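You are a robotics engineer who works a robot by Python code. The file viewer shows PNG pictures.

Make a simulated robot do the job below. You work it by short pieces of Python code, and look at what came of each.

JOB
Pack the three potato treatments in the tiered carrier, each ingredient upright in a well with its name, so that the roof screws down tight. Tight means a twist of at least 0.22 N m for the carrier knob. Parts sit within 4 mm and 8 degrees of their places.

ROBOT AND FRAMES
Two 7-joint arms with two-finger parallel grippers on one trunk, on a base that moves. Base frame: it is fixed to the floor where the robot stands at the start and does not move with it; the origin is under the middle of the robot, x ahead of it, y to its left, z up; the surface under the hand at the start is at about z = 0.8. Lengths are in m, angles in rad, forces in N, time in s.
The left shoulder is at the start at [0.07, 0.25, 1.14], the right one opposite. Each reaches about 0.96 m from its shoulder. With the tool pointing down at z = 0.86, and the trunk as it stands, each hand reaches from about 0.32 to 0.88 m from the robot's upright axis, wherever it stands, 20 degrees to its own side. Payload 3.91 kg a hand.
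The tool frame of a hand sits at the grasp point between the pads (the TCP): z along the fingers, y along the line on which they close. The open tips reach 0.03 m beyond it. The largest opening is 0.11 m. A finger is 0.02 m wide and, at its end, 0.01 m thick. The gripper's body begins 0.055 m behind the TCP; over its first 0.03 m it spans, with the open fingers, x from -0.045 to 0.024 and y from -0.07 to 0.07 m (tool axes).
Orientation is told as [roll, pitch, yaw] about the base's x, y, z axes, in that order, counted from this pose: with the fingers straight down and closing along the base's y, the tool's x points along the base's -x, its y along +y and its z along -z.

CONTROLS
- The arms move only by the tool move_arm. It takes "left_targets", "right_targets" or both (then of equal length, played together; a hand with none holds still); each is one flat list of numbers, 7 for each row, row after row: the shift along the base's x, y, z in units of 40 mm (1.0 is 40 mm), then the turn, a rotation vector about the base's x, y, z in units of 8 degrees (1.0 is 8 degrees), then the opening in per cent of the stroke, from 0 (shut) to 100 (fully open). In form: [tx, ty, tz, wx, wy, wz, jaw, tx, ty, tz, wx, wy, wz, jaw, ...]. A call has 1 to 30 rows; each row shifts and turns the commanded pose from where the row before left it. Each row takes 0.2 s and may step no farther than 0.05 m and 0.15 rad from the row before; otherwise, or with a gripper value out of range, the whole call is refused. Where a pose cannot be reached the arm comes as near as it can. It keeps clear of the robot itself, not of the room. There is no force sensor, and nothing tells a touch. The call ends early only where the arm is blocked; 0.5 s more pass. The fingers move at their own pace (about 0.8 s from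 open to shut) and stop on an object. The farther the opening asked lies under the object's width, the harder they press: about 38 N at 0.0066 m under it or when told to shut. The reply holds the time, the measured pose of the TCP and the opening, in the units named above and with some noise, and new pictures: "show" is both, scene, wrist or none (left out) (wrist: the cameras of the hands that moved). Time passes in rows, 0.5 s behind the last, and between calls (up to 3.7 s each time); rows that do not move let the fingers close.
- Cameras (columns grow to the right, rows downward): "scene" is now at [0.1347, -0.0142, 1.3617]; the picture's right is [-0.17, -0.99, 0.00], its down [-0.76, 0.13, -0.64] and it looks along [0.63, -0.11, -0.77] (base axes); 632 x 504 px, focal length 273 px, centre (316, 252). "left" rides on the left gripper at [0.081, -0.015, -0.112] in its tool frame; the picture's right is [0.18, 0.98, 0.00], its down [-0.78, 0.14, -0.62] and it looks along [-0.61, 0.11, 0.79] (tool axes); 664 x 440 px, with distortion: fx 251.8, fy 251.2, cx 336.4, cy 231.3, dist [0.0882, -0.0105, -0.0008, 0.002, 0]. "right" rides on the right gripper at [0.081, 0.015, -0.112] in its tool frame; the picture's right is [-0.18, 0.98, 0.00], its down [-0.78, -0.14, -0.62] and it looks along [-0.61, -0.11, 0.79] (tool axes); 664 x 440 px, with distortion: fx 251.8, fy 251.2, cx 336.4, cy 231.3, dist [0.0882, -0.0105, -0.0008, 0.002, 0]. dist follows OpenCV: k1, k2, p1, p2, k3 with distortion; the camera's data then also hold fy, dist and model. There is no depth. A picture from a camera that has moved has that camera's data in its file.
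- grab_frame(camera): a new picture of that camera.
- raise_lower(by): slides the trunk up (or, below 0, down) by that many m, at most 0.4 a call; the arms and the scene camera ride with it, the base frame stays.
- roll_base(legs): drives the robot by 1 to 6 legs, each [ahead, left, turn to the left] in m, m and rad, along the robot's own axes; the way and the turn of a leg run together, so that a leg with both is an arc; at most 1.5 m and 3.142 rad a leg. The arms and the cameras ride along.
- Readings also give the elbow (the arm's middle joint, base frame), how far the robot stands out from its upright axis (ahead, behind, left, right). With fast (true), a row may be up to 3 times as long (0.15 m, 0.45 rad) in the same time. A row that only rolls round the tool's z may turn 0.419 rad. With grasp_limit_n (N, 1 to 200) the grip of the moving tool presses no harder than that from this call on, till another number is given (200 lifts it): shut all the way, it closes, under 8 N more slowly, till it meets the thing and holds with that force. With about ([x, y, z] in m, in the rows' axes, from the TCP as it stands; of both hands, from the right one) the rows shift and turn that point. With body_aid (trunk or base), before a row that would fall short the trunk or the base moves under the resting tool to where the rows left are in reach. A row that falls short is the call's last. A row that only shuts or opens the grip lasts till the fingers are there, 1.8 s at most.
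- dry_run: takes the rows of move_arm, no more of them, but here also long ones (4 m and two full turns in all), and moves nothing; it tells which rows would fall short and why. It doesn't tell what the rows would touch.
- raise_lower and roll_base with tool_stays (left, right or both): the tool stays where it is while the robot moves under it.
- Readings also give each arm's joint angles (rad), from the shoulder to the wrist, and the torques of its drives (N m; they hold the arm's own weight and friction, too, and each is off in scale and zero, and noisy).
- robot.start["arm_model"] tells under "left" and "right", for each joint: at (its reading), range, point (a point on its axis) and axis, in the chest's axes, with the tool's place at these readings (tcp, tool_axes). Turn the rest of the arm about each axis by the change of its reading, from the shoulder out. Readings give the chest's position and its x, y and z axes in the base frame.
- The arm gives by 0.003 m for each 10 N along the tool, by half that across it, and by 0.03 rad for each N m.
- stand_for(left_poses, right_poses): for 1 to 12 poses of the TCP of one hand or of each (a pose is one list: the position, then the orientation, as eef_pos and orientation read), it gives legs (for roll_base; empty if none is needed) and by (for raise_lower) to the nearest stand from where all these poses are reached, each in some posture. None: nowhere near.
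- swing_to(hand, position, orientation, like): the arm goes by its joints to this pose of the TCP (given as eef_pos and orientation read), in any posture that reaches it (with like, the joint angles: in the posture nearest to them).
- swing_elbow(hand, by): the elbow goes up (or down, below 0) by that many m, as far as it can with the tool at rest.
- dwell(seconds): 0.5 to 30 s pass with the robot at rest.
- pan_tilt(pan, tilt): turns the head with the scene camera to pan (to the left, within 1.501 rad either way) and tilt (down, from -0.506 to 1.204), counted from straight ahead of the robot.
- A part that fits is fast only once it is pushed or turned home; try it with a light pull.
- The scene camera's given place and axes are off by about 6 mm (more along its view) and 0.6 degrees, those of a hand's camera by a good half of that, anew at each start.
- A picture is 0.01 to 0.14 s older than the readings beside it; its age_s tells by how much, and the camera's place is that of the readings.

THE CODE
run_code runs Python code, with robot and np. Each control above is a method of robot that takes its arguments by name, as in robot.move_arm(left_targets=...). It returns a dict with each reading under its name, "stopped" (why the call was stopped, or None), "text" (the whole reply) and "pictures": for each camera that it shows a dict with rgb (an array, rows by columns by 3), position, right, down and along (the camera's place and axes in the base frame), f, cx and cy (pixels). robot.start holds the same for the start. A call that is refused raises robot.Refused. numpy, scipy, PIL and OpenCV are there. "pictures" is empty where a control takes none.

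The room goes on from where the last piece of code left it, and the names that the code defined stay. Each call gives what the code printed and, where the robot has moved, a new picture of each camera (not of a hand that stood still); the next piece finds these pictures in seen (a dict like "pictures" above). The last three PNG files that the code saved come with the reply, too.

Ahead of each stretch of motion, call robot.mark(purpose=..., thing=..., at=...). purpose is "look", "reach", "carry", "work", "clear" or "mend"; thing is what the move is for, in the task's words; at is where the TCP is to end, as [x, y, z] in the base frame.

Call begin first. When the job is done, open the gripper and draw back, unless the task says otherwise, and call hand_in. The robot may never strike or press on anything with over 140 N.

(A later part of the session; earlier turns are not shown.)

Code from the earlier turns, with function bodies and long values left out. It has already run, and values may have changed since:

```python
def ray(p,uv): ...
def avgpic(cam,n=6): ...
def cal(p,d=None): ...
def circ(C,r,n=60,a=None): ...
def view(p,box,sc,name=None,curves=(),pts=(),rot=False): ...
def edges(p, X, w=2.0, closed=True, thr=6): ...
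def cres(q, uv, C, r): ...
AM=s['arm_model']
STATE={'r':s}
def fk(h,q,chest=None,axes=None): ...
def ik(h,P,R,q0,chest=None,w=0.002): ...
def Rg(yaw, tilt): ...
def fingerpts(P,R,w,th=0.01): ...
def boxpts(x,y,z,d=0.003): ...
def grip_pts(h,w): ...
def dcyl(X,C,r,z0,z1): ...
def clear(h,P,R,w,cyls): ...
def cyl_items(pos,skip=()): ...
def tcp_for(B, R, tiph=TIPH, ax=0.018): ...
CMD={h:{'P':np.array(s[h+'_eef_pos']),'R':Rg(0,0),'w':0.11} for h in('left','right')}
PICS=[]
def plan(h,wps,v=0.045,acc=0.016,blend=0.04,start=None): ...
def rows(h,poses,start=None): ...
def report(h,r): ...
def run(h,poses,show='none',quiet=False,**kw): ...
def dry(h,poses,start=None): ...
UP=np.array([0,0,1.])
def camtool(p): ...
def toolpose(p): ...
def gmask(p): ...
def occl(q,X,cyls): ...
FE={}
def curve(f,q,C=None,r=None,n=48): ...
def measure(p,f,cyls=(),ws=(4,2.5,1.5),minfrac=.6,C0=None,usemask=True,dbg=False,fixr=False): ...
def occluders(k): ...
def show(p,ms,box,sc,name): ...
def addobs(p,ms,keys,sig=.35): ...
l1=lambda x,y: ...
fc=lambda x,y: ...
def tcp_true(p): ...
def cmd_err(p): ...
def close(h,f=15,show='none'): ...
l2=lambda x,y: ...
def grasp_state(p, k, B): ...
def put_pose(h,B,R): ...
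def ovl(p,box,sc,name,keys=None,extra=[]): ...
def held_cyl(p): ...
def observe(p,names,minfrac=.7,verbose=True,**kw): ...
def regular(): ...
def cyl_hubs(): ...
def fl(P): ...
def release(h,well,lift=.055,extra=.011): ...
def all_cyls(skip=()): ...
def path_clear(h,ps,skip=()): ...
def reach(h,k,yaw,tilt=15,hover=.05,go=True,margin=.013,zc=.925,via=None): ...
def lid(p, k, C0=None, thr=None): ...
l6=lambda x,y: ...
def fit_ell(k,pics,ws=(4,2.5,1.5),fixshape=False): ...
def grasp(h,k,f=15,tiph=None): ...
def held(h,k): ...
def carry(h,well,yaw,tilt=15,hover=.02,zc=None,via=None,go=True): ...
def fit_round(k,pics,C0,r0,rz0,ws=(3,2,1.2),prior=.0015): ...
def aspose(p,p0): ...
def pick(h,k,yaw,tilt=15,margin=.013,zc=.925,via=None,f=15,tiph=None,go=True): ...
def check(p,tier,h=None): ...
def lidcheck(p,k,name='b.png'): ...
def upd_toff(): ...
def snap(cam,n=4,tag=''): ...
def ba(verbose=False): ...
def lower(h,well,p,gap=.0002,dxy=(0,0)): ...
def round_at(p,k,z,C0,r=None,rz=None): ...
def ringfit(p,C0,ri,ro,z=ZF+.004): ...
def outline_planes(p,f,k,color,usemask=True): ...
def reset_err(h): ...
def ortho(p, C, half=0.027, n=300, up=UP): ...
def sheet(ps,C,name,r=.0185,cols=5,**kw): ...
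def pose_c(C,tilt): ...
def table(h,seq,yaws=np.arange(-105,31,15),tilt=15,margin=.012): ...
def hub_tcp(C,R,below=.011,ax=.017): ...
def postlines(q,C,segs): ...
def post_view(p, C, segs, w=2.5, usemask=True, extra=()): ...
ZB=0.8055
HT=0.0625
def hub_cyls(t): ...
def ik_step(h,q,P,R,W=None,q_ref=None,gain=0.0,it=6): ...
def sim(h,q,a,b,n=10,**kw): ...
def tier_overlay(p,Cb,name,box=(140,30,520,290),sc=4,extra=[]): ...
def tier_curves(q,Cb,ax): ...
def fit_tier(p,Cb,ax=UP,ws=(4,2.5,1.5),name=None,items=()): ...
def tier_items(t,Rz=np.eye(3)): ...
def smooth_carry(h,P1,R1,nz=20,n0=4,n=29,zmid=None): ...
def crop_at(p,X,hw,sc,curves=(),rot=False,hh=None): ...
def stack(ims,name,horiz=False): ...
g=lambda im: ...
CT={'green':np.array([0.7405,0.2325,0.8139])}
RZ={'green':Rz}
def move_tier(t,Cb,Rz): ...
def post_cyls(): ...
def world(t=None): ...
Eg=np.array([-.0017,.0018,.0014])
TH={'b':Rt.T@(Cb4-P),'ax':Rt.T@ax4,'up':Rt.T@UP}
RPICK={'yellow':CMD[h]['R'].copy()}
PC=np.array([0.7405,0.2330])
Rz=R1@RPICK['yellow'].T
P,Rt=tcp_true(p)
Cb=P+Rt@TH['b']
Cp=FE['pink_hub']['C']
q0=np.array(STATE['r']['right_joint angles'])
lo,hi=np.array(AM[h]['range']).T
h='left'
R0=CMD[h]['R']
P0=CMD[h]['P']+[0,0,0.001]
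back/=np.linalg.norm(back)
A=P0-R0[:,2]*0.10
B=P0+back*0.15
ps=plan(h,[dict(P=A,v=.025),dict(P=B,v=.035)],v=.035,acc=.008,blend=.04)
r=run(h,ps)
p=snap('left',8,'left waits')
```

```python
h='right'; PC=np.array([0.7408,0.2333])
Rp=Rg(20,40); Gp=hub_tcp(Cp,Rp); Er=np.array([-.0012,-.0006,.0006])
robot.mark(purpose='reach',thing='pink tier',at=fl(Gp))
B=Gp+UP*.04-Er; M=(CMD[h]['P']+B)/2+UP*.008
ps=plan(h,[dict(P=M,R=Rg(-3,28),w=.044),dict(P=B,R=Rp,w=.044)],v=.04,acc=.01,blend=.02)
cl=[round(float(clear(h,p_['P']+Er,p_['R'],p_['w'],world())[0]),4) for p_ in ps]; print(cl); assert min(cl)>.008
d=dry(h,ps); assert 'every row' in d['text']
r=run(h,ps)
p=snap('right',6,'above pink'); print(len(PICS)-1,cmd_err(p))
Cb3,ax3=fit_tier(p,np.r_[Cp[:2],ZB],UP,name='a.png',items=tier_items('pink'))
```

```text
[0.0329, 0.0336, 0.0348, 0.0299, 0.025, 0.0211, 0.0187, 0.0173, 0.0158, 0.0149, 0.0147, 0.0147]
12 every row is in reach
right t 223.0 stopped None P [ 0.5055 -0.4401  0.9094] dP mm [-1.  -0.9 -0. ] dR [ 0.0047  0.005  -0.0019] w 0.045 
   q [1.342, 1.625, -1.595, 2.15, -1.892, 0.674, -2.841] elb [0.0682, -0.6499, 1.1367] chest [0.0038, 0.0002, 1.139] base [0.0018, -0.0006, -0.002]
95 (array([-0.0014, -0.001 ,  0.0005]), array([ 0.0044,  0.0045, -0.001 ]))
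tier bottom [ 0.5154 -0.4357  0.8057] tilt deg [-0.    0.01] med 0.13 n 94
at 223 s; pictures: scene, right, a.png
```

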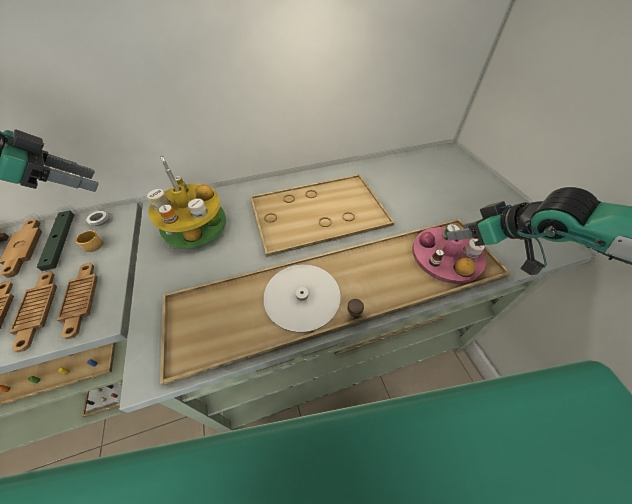

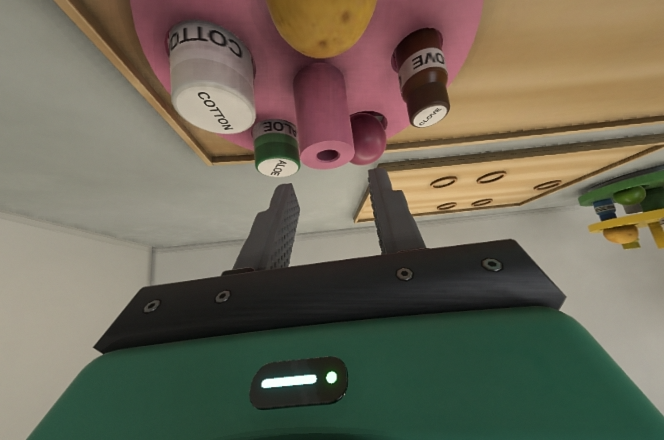

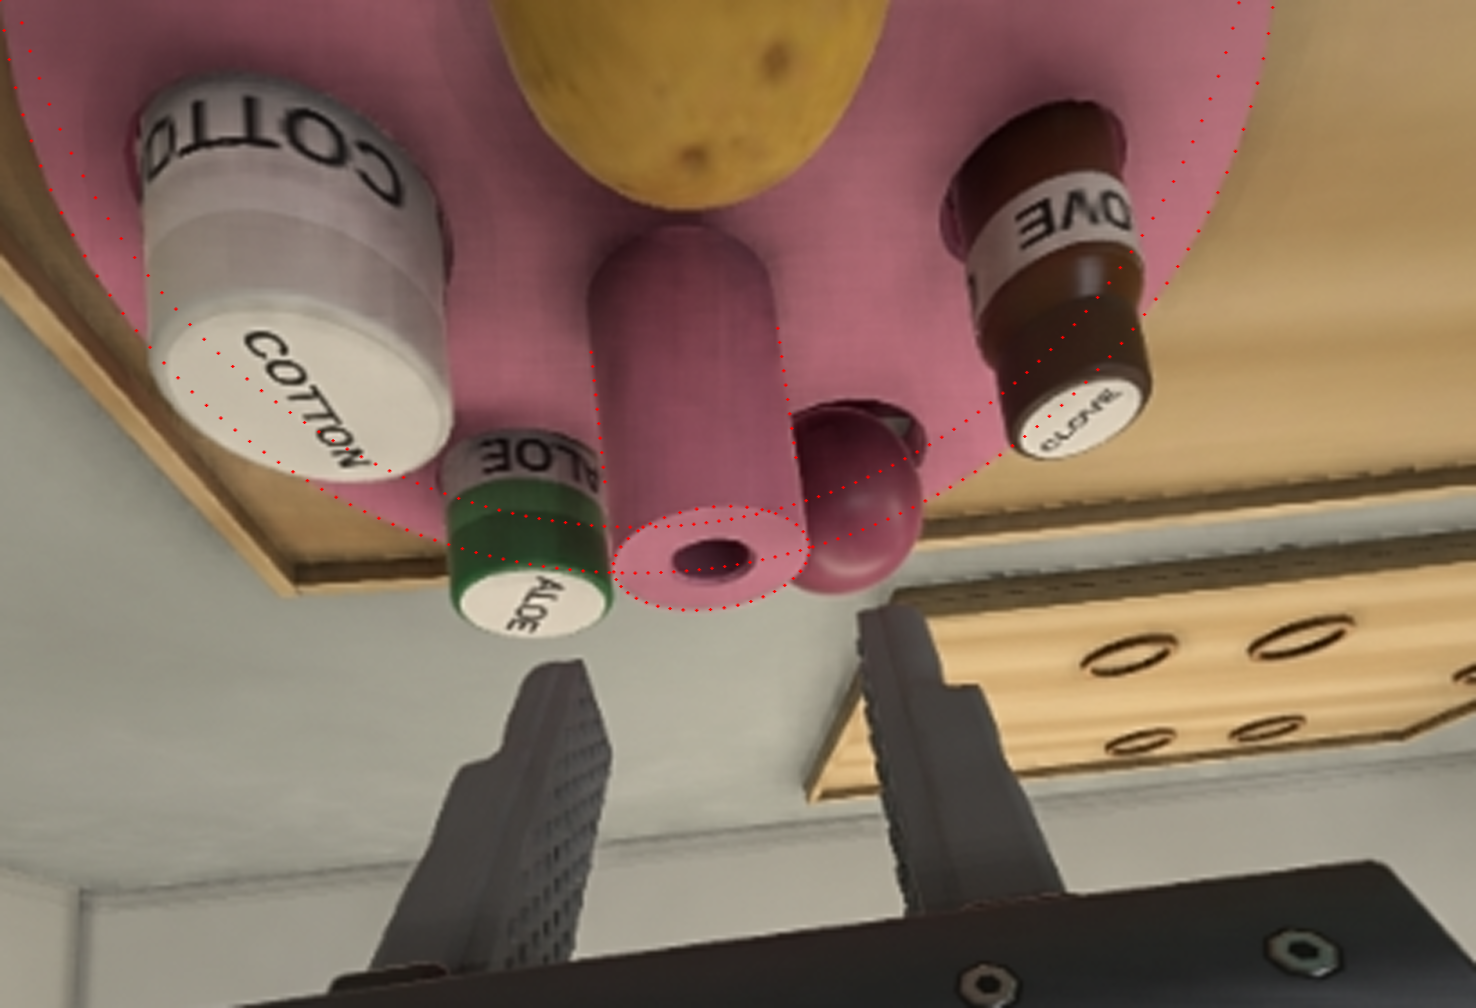

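```python
h='right'
P,Rt=tcp_true(p); Ct=Cb3+UP*HT
G=hub_tcp(Ct,Rp); d=G-P; print(d)
Pg=CMD[h]['P']+d
ps=plan(h,[dict(P=Pg+UP*.02),dict(P=Pg)],v=.012,acc=.005,blend=.01)
r=run(h,ps)
p=snap('right',5,'at pink hub'); P,Rt=tcp_true(p)
Cb4,ax4=fit_tier(p,Cb3,UP,items=tier_items('pink'))
e=Rt.T@(Cb4+UP*(HT-.011)-P); print('hub in tool',e)
if abs(e[1])<.001 and abs(e[0])<.003:
    r=run(h,[dict(CMD[h],w=0.0)],grasp_limit_n=38)
    p=snap('right',5,'pink gripped'); P,Rt=tcp_true(p); iPk=len(PICS)-1
    Cb4,ax4=fit_tier(p,Cb4,UP,name='a.png',items=tier_items('pink'))
    TH={'b':Rt.T@(Cb4-P),'ax':Rt.T@ax4,'up':Rt.T@UP}; print(TH,cmd_err(p)); RPICK['pink']=CMD[h]['R'].copy()
```

```text
[-0.      0.0008 -0.0397]
right t 224.9 stopped None P [ 0.5055 -0.4411  0.8688] dP mm [-1.  -2.6 -0.9] dR [ 0.0047  0.005  -0.0019] w 0.045 
   q [1.274, 1.593, -1.642, 2.117, -1.998, 0.579, -2.78] elb [0.081, -0.6487, 1.1361] chest [0.0039, 0.0002, 1.139] base [0.0018, -0.0006, -0.002]
tier bottom [ 0.5155 -0.4356  0.8062] tilt deg [0.01 0.05] med 0.14 n 111
hub in tool [-0.0007  0.0012  0.0159]
at 225 s; pictures: scene, right
```

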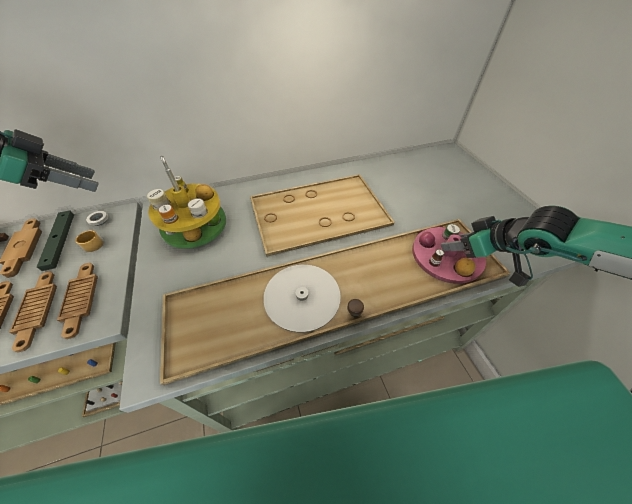

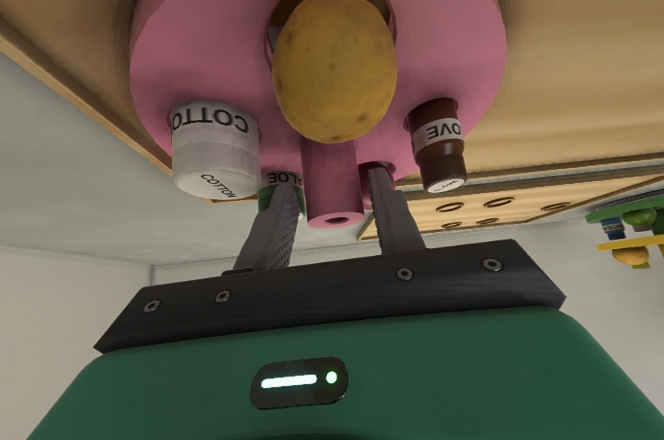

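```python
h='right'
Pn=CMD[h]['P']+Rp[:,1]*0.0011
r=run(h,[dict(CMD[h],P=Pn),dict(CMD[h],P=Pn),dict(CMD[h],P=Pn,w=0.0)],grasp_limit_n=38)
p=snap('right',5,'pink gripped'); P,Rt=tcp_true(p); iPk=len(PICS)-1
Cb4,ax4=fit_tier(p,Cb4,UP,name='a.png',items=tier_items('pink'))
TH={'b':Rt.T@(Cb4-P),'ax':Rt.T@ax4,'up':Rt.T@UP}; print(TH,cmd_err(p)); RPICK['pink']=CMD[h]['R'].copy()
def carry_rows(h,P1,R1,n,nz,n0):
    return smooth_carry(h,P1,R1,nz=nz,n0=n0,n=n)
R1=Rg(30,40); P1=np.r_[PC,1.046]-R1@TH['b']-Er
for n,nz,n0 in [(30,20,3)]:
    ps=carry_rows(h,P1,R1,n,nz,n0); X=np.array([CMD[h]['P']]+[x['P'] for x in ps]); print('max step',np.linalg.norm(np.diff(X,axis=0),axis=1).max(),'max acc',np.linalg.norm(np.diff(X[:,:2],2,axis=0),axis=1).max()/.04)
    print(np.c_[np.linalg.norm((X+R1@TH['b'])[:,:2]-PC,axis=1),(X+R1@TH['b'])[:,2]].round(3).T)
    dry(h,ps)
```

```text
right t 226.4 stopped None P [ 0.5056 -0.4395  0.8706] dP mm [-0.5 -2.1  0.9] dR [ 0.0021  0.0009 -0.0011] w 0.0319 
   q [1.271, 1.593, -1.639, 2.122, -2.009, 0.578, -2.773] elb [0.081, -0.6487, 1.1361] chest [0.004, 0.0002, 1.139] base [0.0018, -0.0006, -0.002]
tier bottom [ 0.5168 -0.4353  0.8067] tilt deg [0.07 0.07] med 0.14 n 109
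{'b': array([ 0.0323, -0.0002,  0.0564]), 'ax': array([-0.6438,  0.0038, -0.7652]), 'up': array([-0.6426,  0.0031, -0.7662])} (array([-0.0001, -0.0018,  0.001 ]), array([ 0.0028,  0.0013, -0.0005]))
max step 0.042396592314443295 max acc 0.11803375618424805
[[0.702 0.702 0.702 0.702 0.7   0.693 0.681 0.665 0.644 0.62  0.592 0.56  0.526 0.49  0.451 0.412 0.371 0.33  0.29  0.25  0.211 0.175 0.141 0.109 0.081 0.057
  0.036 0.02  0.009 0.002 0.001]
 [0.806 0.807 0.812 0.819 0.829 0.841 0.855 0.871 0.889 0.907 0.926 0.944 0.963 0.98  0.996 1.01  1.023 1.032 1.04  1.044 1.045 1.045 1.045 1.045 1.045 1.045
  1.045 1.045 1.045 1.045 1.045]]
30 every row is in reach
at 226 s; pictures: scene, right, a.png
```

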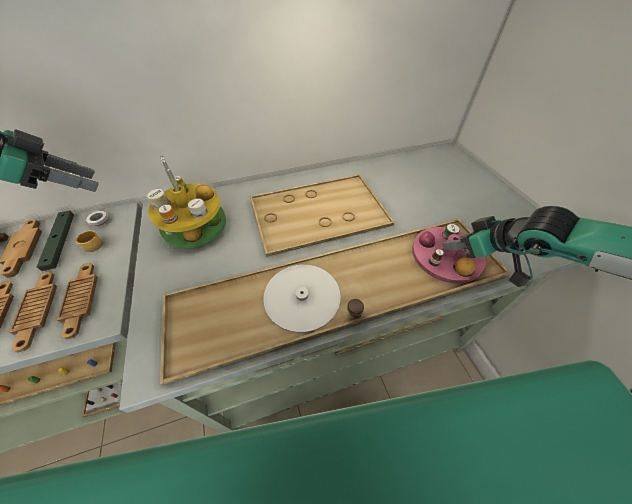

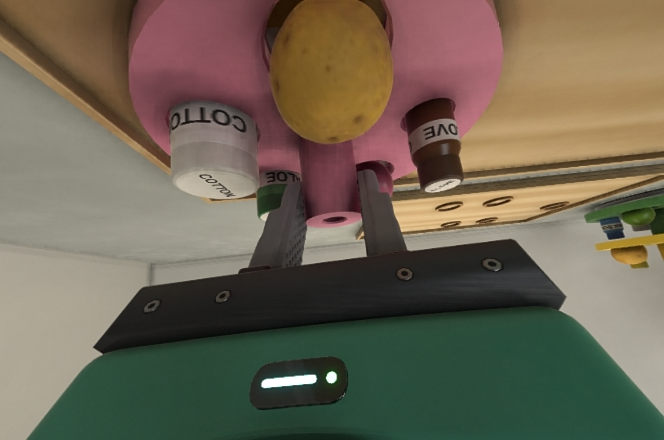

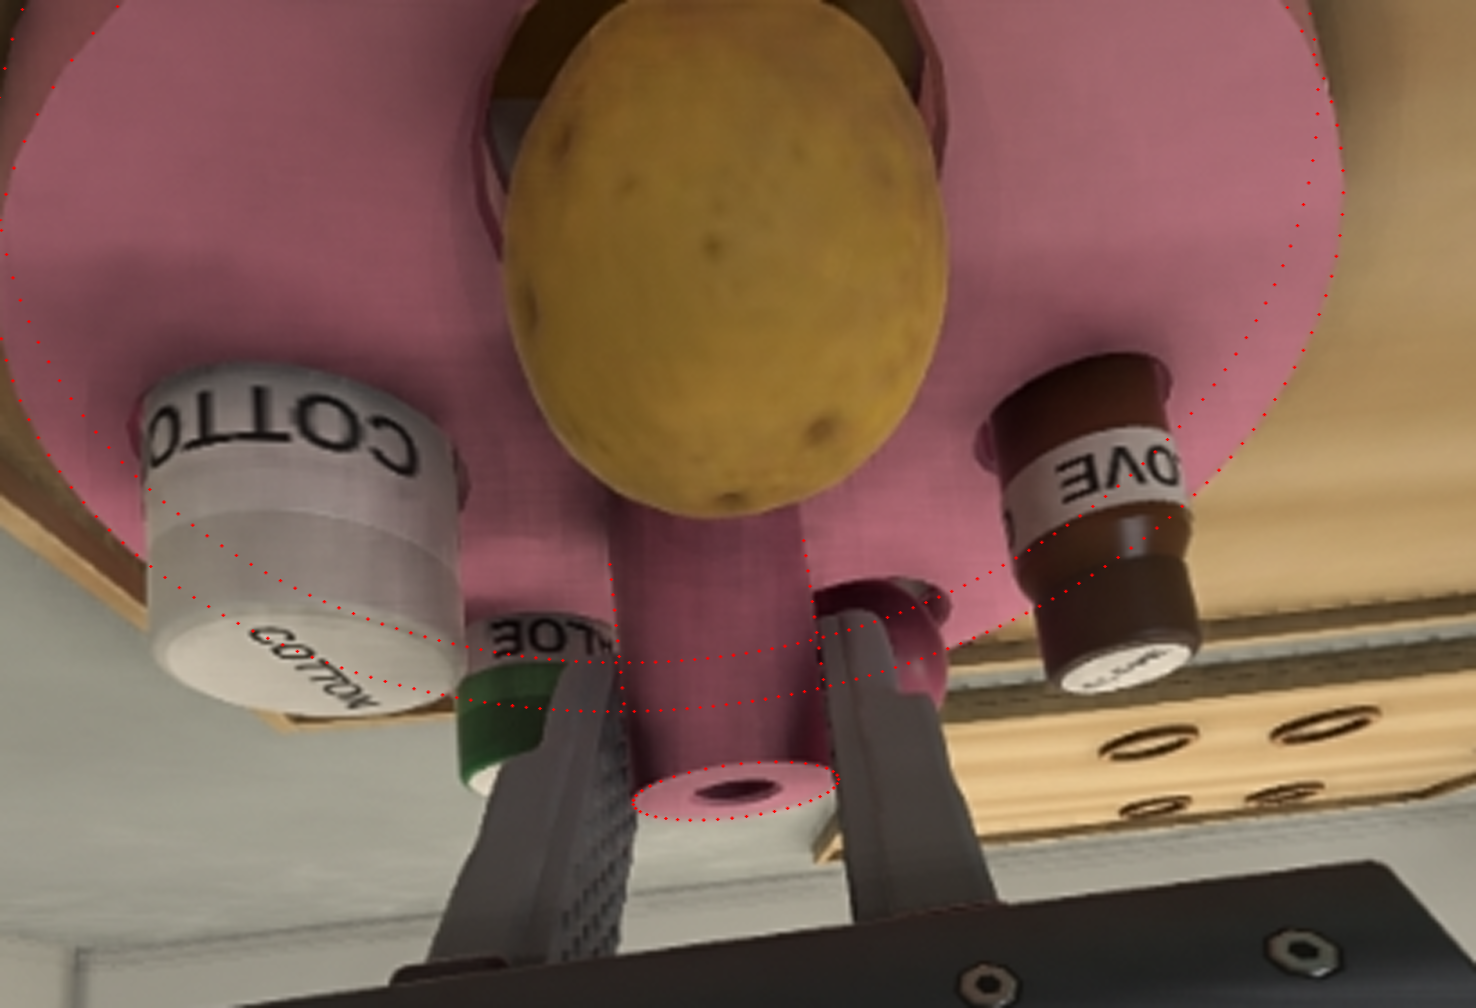

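```python
h='right'
robot.mark(purpose='carry',thing='pink tier',at=fl(P1-UP*.108))
r=run(h,ps); print(r['right_joint torques'])
p=snap('right',5,'pink over post'); P,Rt=tcp_true(p); print(P+Rt@TH['b'],Rt@TH['ax'],cmd_err(p))
Rz=R1@RPICK['pink'].T
Cb,ax=fit_tier(p,P+Rt@TH['b'],Rt@TH['ax'],name='a.png',items=tier_items('pink',Rz))
print('in hand',Rt.T@(Cb-P),Rt.T@ax)
pl=snap('left',8,'pink over post side')
print(post_view(pl,PC,[(0.94,0.995,.0058),(0.996,1.02,.004)],usemask=False))
view(pl,(220,140,420,280),7,'b.png',postlines(cal(pl),PC,[(0.94,.997,.0058),(0.997,1.03,.004)])+[circ(Cb+UP*.0138,.09,100),circ(Cb,.09,100),circ(Cb,.0066,20)])
ps_=avgpic('scene',8); q=cal(ps_)
view(ps_,(90,90,240,260),7,'c.png',[circ(Cb+UP*.0138,.09,100),circ(CT['yellow']+UP*.0138,.09,100)])
```

```text
right t 233.4 stopped None P [0.7286 0.2284 1.1106] dP mm [-3.3  0.1  1.2] dR [0.0001 0.0014 0.003 ] w 0.0319 
   q [1.728, -0.164, -1.471, 0.988, -1.915, 1.157, -2.442] elb [0.4587, -0.1642, 1.2044] chest [0.0055, 0.0028, 1.1389] base [0.0018, -0.0006, -0.002]
[31.24, 0.64, 8.54, -0.14, -0.79, -0.81, 0.15]
[0.7396 0.2337 1.0464] [0.0009 0.0039 1.    ] (array([-0.0023, -0.0002,  0.001 ]), array([0.0001, 0.0016, 0.0031]))
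tier bottom [0.7396 0.2337 1.0463] tilt deg [0.21 0.2 ] med 0.13 n 108
in hand [ 0.0323 -0.0002  0.0565] [-0.6455  0.002  -0.7637]
(array([0.8849, 0.4659]), np.float64(0.30280396611948474), [(0.9675, np.float64(-0.0007714965473652967), np.float64(0.005950069325600309)), (1.008, np.float64(-0.0008362217929335225), np.float64(0.003921271188787117))])
at 233 s; pictures: scene, right, a.png, b.png, c.png
```

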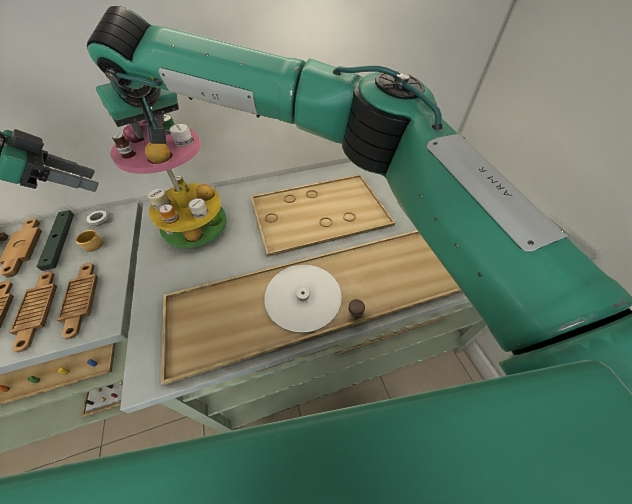

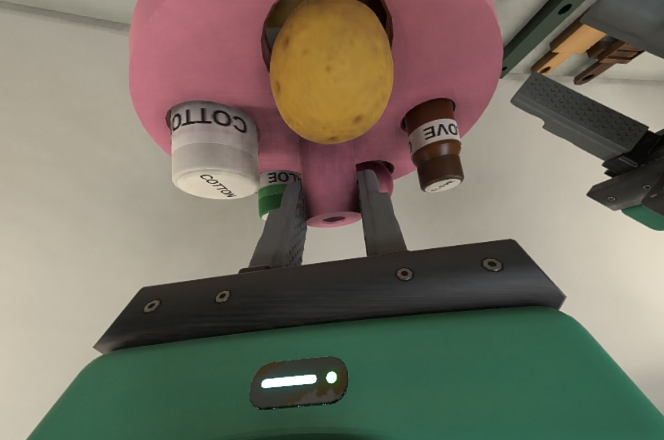

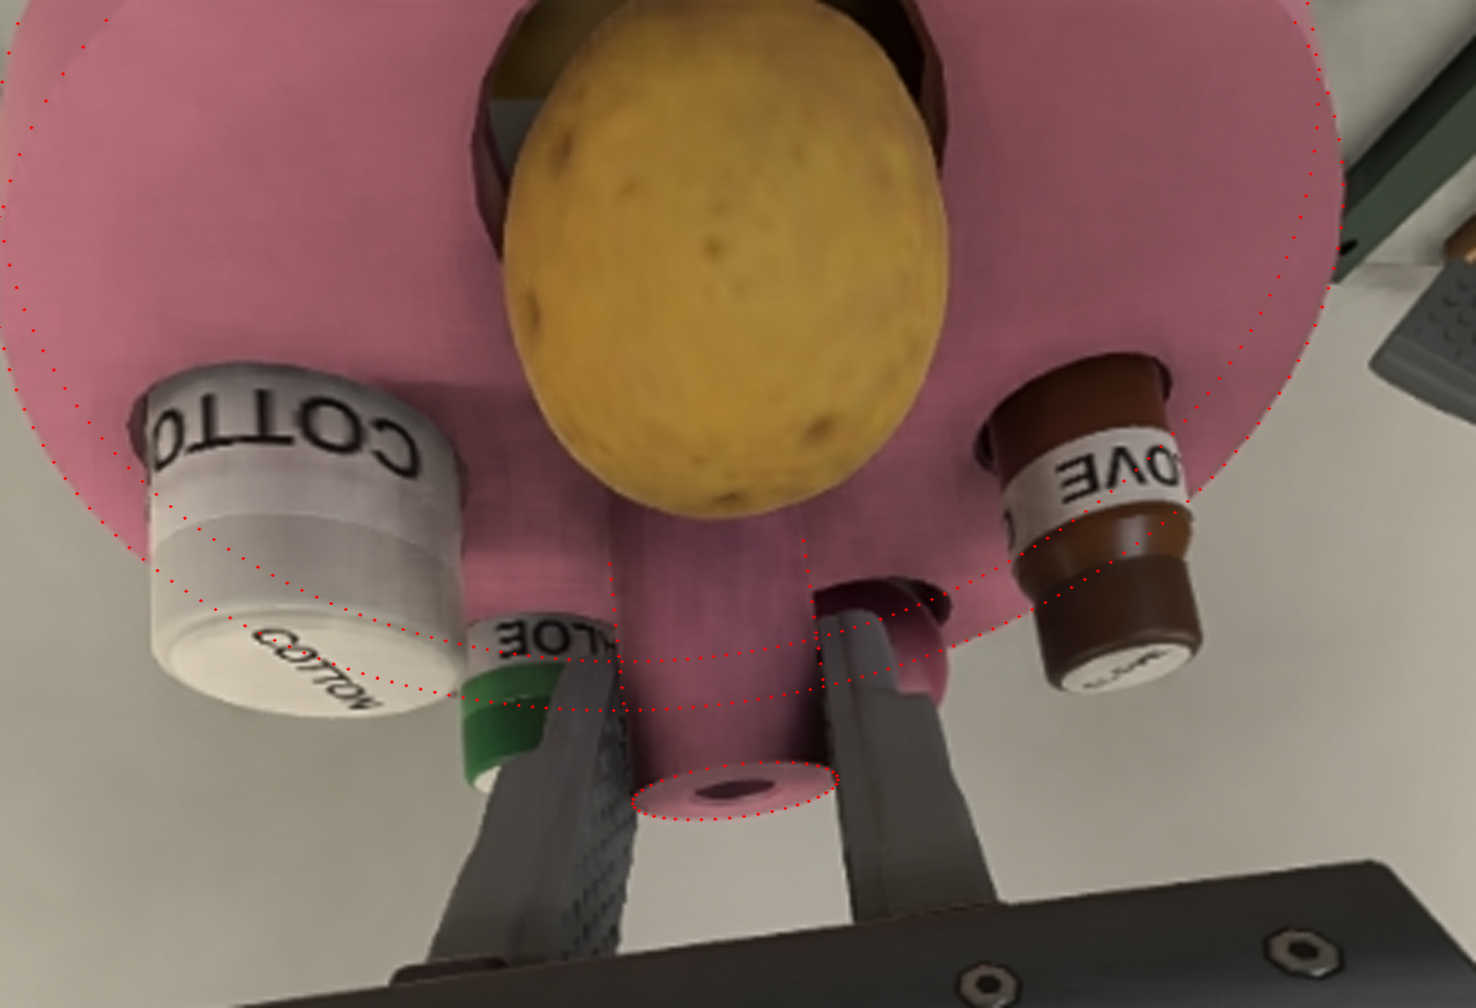

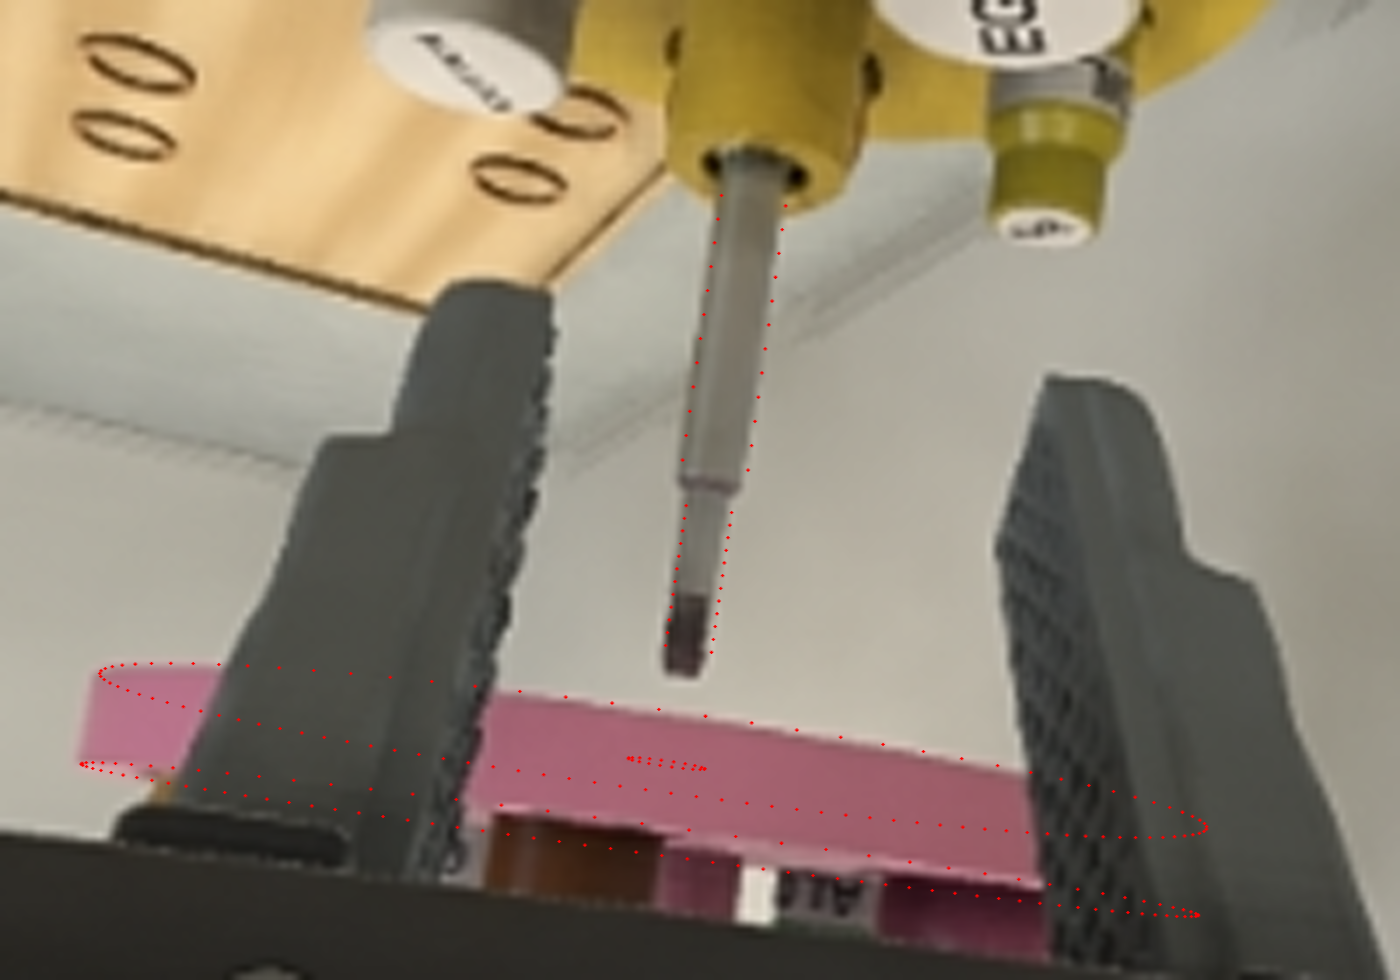

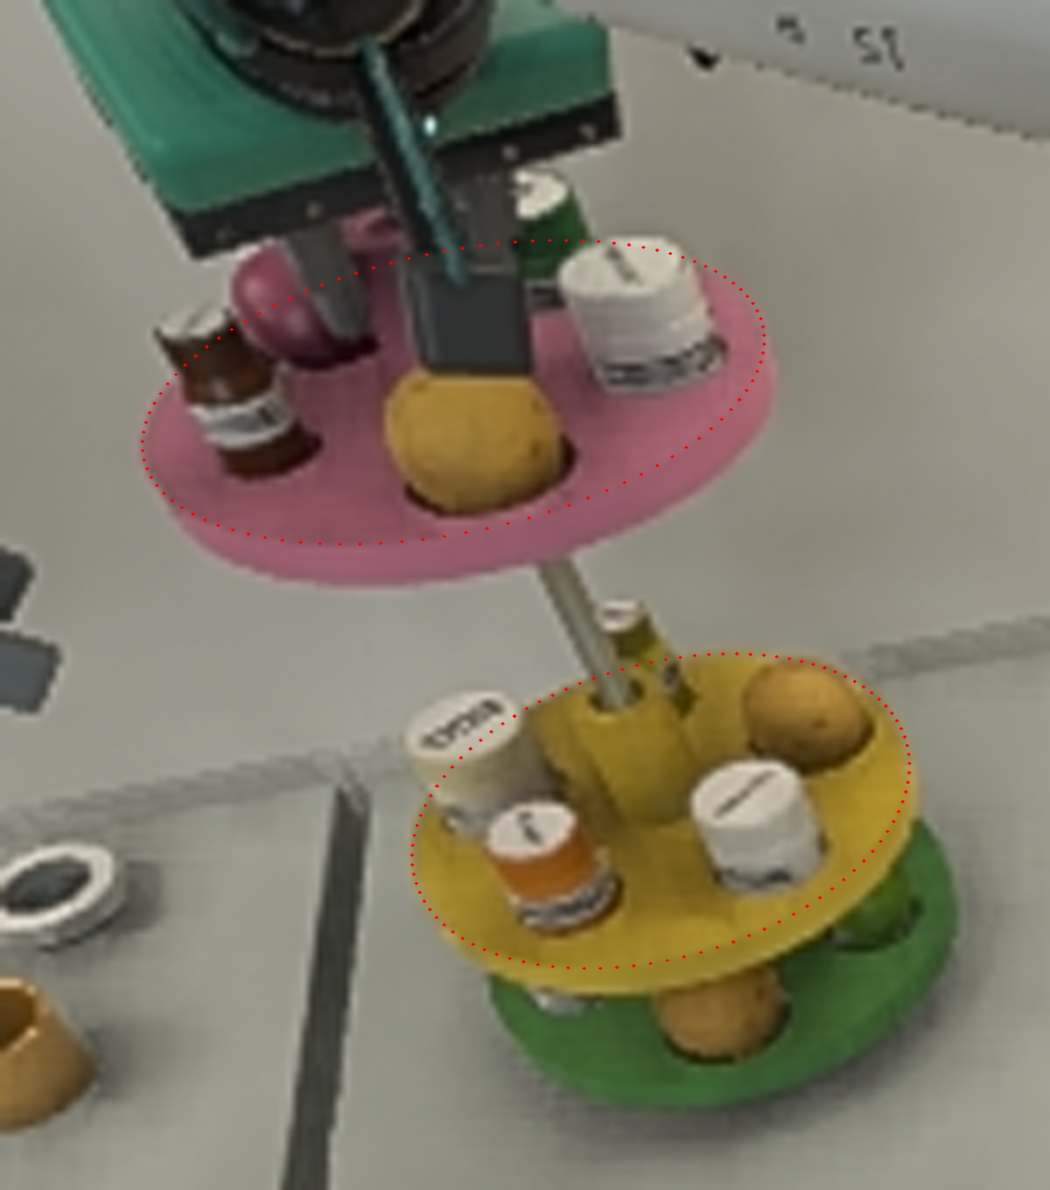

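```python
def sil_fit(p,C,r,z0,z1,w=2.0,usemask=False,half=25,rings=('top','bot')):
    # lateral offset of a short cylinder from the outline near its two tangent points
    q=cal(p); d=np.r_[C[:2],0]-q['position']; d[2]=0; D=np.linalg.norm(d); dh=d/D; n=np.array([-dh[1],dh[0],0]); out=[]
    for sg in(-1,1):
        a=np.arcsin(r/D); t=sg*n*np.cos(a)-dh*np.sin(a)
        X=np.array([np.r_[C[:2],z]+t*r for z in np.linspace(z0,z1,9)])
        uv,ok,g=edges(p,X,w,closed=False,thr=4)
        if ok.sum()<3: out.append(np.nan); continue
        Dr=ray(q,uv[ok]); tt=((X[ok]-q['position'])@dh)/(Dr@dh); out.append(np.median((q['position']+Dr*tt[:,None]-X[ok])@n))
    return n[:2].round(3),(np.array(out)*1000).round(2)
ps_=avgpic('scene',12)
print('scene pink',sil_fit(ps_,PC,.09,Cb[2]+.003,Cb[2]+.011),'yellow',sil_fit(ps_,PC,.09,.8787,.8867),'green',sil_fit(ps_,PC,.09,.817,.825))
print('left pink',sil_fit(pl,PC,.09,Cb[2]+.003,Cb[2]+.011,w=3),'yellow',sil_fit(pl,PC,.09,.8787,.8867,w=3),'green',sil_fit(pl,PC,.09,.817,.825,w=3))
print('pink own reading', (Cb[:2]-PC)*1000)
```

```text
scene pink (array([-0.372,  0.928]), array([1.66, 0.95])) yellow (array([-0.372,  0.928]), array([1.35, 0.  ])) green (array([-0.372,  0.928]), array([ 0.  , -0.63]))
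left pink (array([0.885, 0.466]), array([-1.76,  1.74])) yellow (array([0.885, 0.466]), array([-0.14, -1.05])) green (array([0.885, 0.466]), array([-0.83, -2.28]))
pink own reading [-1.1693  0.4015]
at 233 s; pictures: none, as the robot has not moved
```

```python
h='right'
P0=CMD[h]['P'].copy()
P1=P0+np.array([0.0011,-0.0002,-0.008]); P2=P1.copy(); P2[2]=P0[2]-(1.0463-1.004)
ps=plan(h,[dict(P=P1,v=.005),dict(P=P2,v=.005)],v=.005,acc=.003,blend=.003)
print(len(ps)); r=run(h,ps); print(r['right_joint torques'])
p=snap('right',4,'pink on stud'); P,Rt=tcp_true(p)
Cb,ax=fit_tier(p,P+Rt@TH['b'],Rt@TH['ax'],items=tier_items('pink',Rz)); print('in hand',Rt.T@(Cb-P),Rt.T@ax)
pl=snap('left',8,'pink on stud side')
print(post_view(pl,PC,[(0.94,0.985,.0058)],usemask=False))
print('left pink',sil_fit(pl,PC,.09,Cb[2]+.003,Cb[2]+.011,w=3),'hub',sil_fit(pl,PC,.0165,Cb[2]+.02,Cb[2]+.04,w=3))
ps_=avgpic('scene',12)
print('scene pink',sil_fit(ps_,PC,.09,Cb[2]+.003,Cb[2]+.011),'yellow',sil_fit(ps_,PC,.09,.8787,.8867))
view(pl,(220,140,420,280),7,'b.png',postlines(cal(pl),PC,[(0.94,.997,.0058)])+[circ(Cb+UP*.0138,.09,100),circ(Cb,.09,100)])
```

```text
10
right t 235.6 stopped None P [0.7322 0.2263 1.0687] dP mm [-0.8 -1.8  1.6] dR [0.0001 0.0014 0.003 ] w 0.0319 
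   q [1.676, -0.152, -1.513, 1.016, -1.953, 1.11, -2.407] elb [0.4592, -0.1707, 1.1812] chest [0.0056, 0.003, 1.1389] base [0.0018, -0.0006, -0.002]
[31.37, 1.03, 8.54, 0.74, -0.89, -0.89, 0.26]
tier bottom [0.742  0.2325 1.0035] tilt deg [0.23 0.2 ] med 0.14 n 109
in hand [ 0.0324 -0.0002  0.0565] [-0.6458  0.0019 -0.7635]
(array([0.885 , 0.4655]), np.float64(0.30285946559488147), [(0.9624999999999999, np.float64(-0.0006980837216979596), np.float64(0.005878391420894655))])
left pink (array([0.885, 0.466]), array([-0.13,   nan])) hub (array([0.885, 0.466]), array([-0.81, -0.75]))
scene pink (array([-0.371,  0.928]), array([ 1.76, -0.76])) yellow (array([-0.371,  0.928]), array([2.01, 0.  ]))
at 236 s; pictures: scene, right, b.png
```

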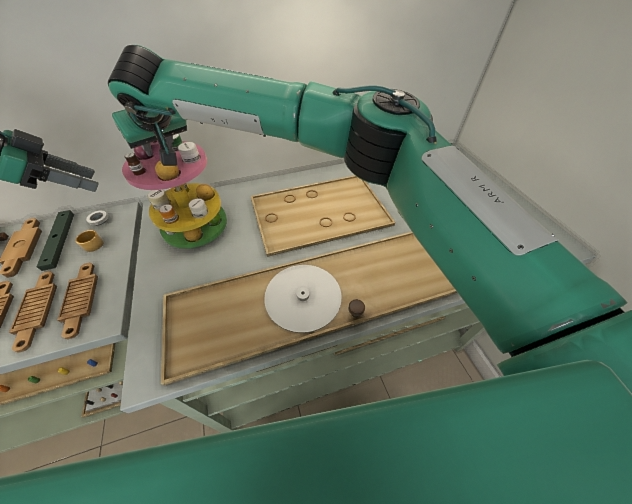

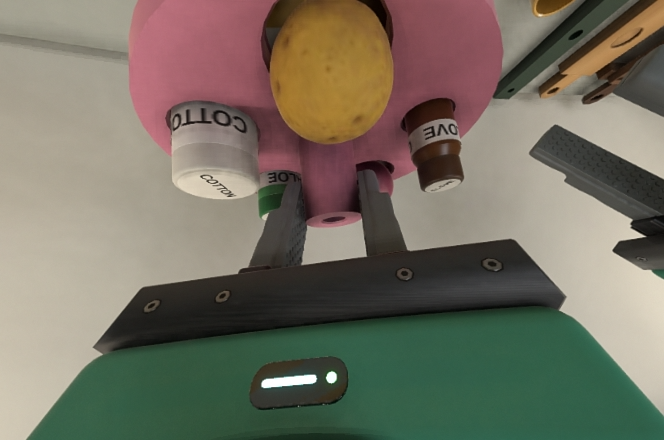

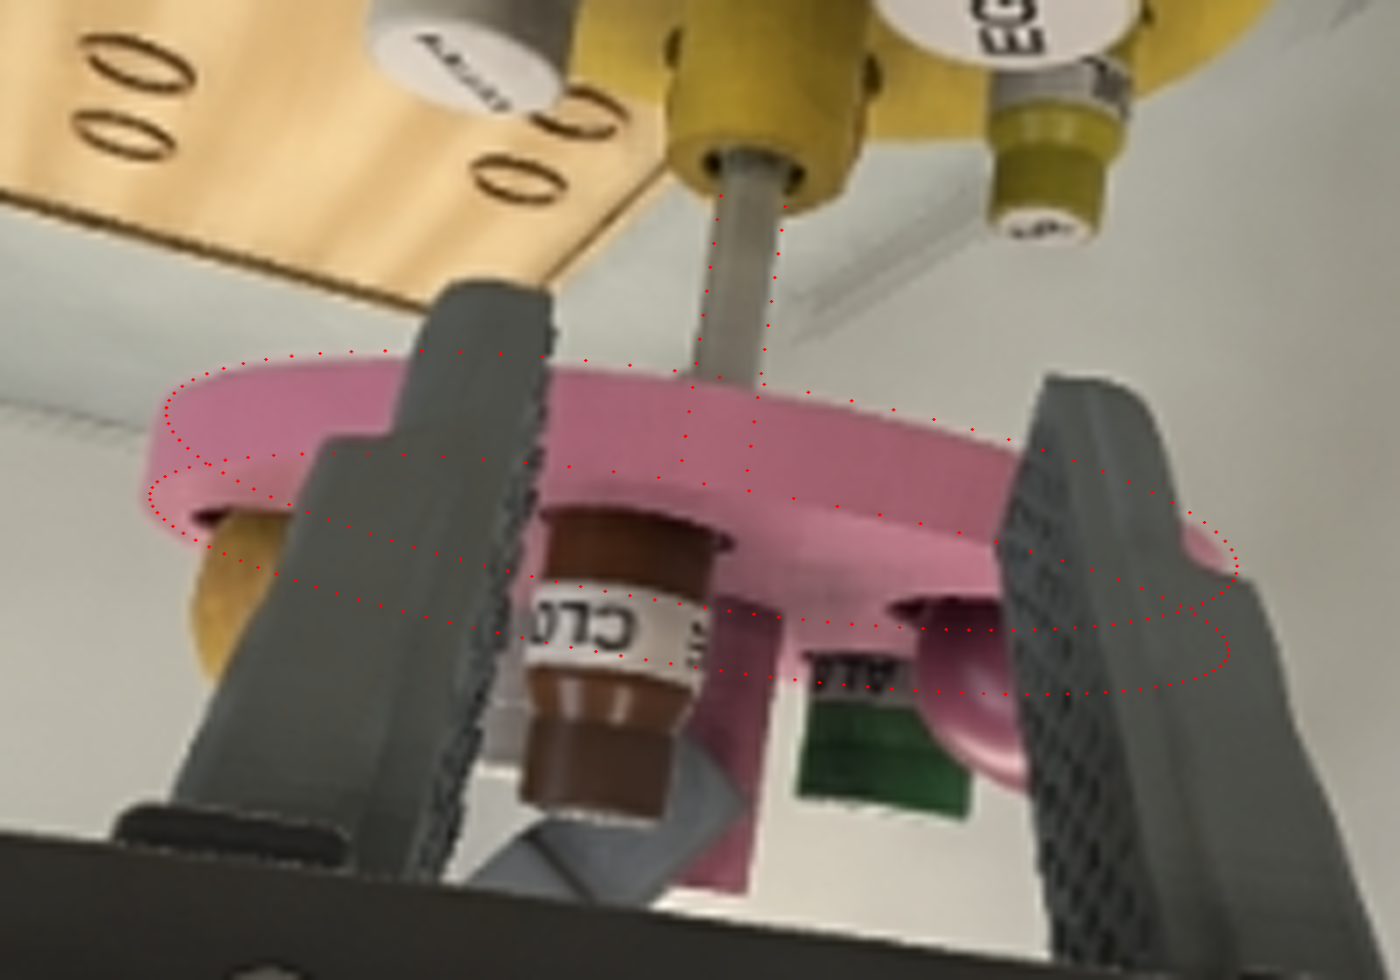

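```python
h='right'
P0=CMD[h]['P'].copy()
P1=P0+[-.0002,.0002,-0.017]
ps=plan(h,[dict(P=P1)],v=.0035,acc=.003); r=run(h,ps); print(r['right_joint torques'])
p=snap('right',4,'pink over step'); P,Rt=tcp_true(p); Cb=P+Rt@TH['b']; print(Cb)
Cb2,ax2=fit_tier(p,Cb,Rt@TH['ax'],items=tier_items('pink',Rz))
if abs(Cb2[2]-0.9868)<0.002 and np.degrees(np.arccos(ax2[2]))<1.0:
    zt=CT['yellow'][2]+0.062
    P2=P1+[0,0,-(0.9868-(zt+0.004))]; P3=P2+[0,0,-0.0052]
    ps=plan(h,[dict(P=P2,v=.01),dict(P=P3,v=.002)],v=.01,acc=.003,blend=0); r=run(h,ps); print(r['right_joint torques'])
    p=snap('right',4,'pink on yellow'); P,Rt=tcp_true(p); Cb=P+Rt@TH['b']; print(Cb,cmd_err(p))
    Cb2,ax2=fit_tier(p,Cb,Rt@TH['ax'],name='a.png',items=tier_items('pink',Rz)); print(post_view(p,PC,[(0.997,1.025,.004)],usemask=False))
    pl=snap('left',8,'pink seated side')
    view(pl,(220,40,440,260),6,'b.png',[circ(Cb2+UP*.0138,.09,100),circ(CT['yellow']+UP*.0138,.09,100)])
```

```text
right t 237.1 stopped None P [0.731  0.2269 1.0508] dP mm [-1.8 -1.4  0.7] dR [0.0014 0.0021 0.0043] w 0.0319 
   q [1.655, -0.147, -1.529, 1.03, -1.97, 1.091, -2.389] elb [0.4595, -0.1715, 1.172] chest [0.0055, 0.003, 1.1389] base [0.0018, -0.0006, -0.002]
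[31.44, 0.72, 8.56, 0.1, -0.92, -0.62, 0.14]
[0.7412 0.2324 0.9868]
tier bottom [0.7412 0.2324 0.9866] tilt deg [0.26 0.07] med 0.13 n 109
right t 239.4 stopped None P [0.7299 0.2279 1.0012] dP mm [-2.9 -0.4  1.4] dR [ 0.0023 -0.0008  0.0037] w 0.0319 
   q [1.593, -0.141, -1.578, 1.045, -2.023, 1.035, -2.347] elb [0.4616, -0.1735, 1.1496] chest [0.0051, 0.003, 1.139] base [0.0018, -0.0006, -0.002]
[26.86, -0.21, 6.41, 0.25, -0.39, 0.04, 0.14]
[0.7413 0.2333 0.9374] (array([-0.0016, -0.0008,  0.0016]), array([ 0.0021, -0.0004,  0.0037]))
tier bottom [0.7414 0.2333 0.9373] tilt deg [0.12 0.08] med 0.13 n 103
(array([-0.3998,  0.9166]), np.float64(0.1405413034976317), [(1.011, np.float64(0.00021342712903513758), np.float64(0.0038571130703664454))])
at 239 s; pictures: scene, right, a.png, b.png
```

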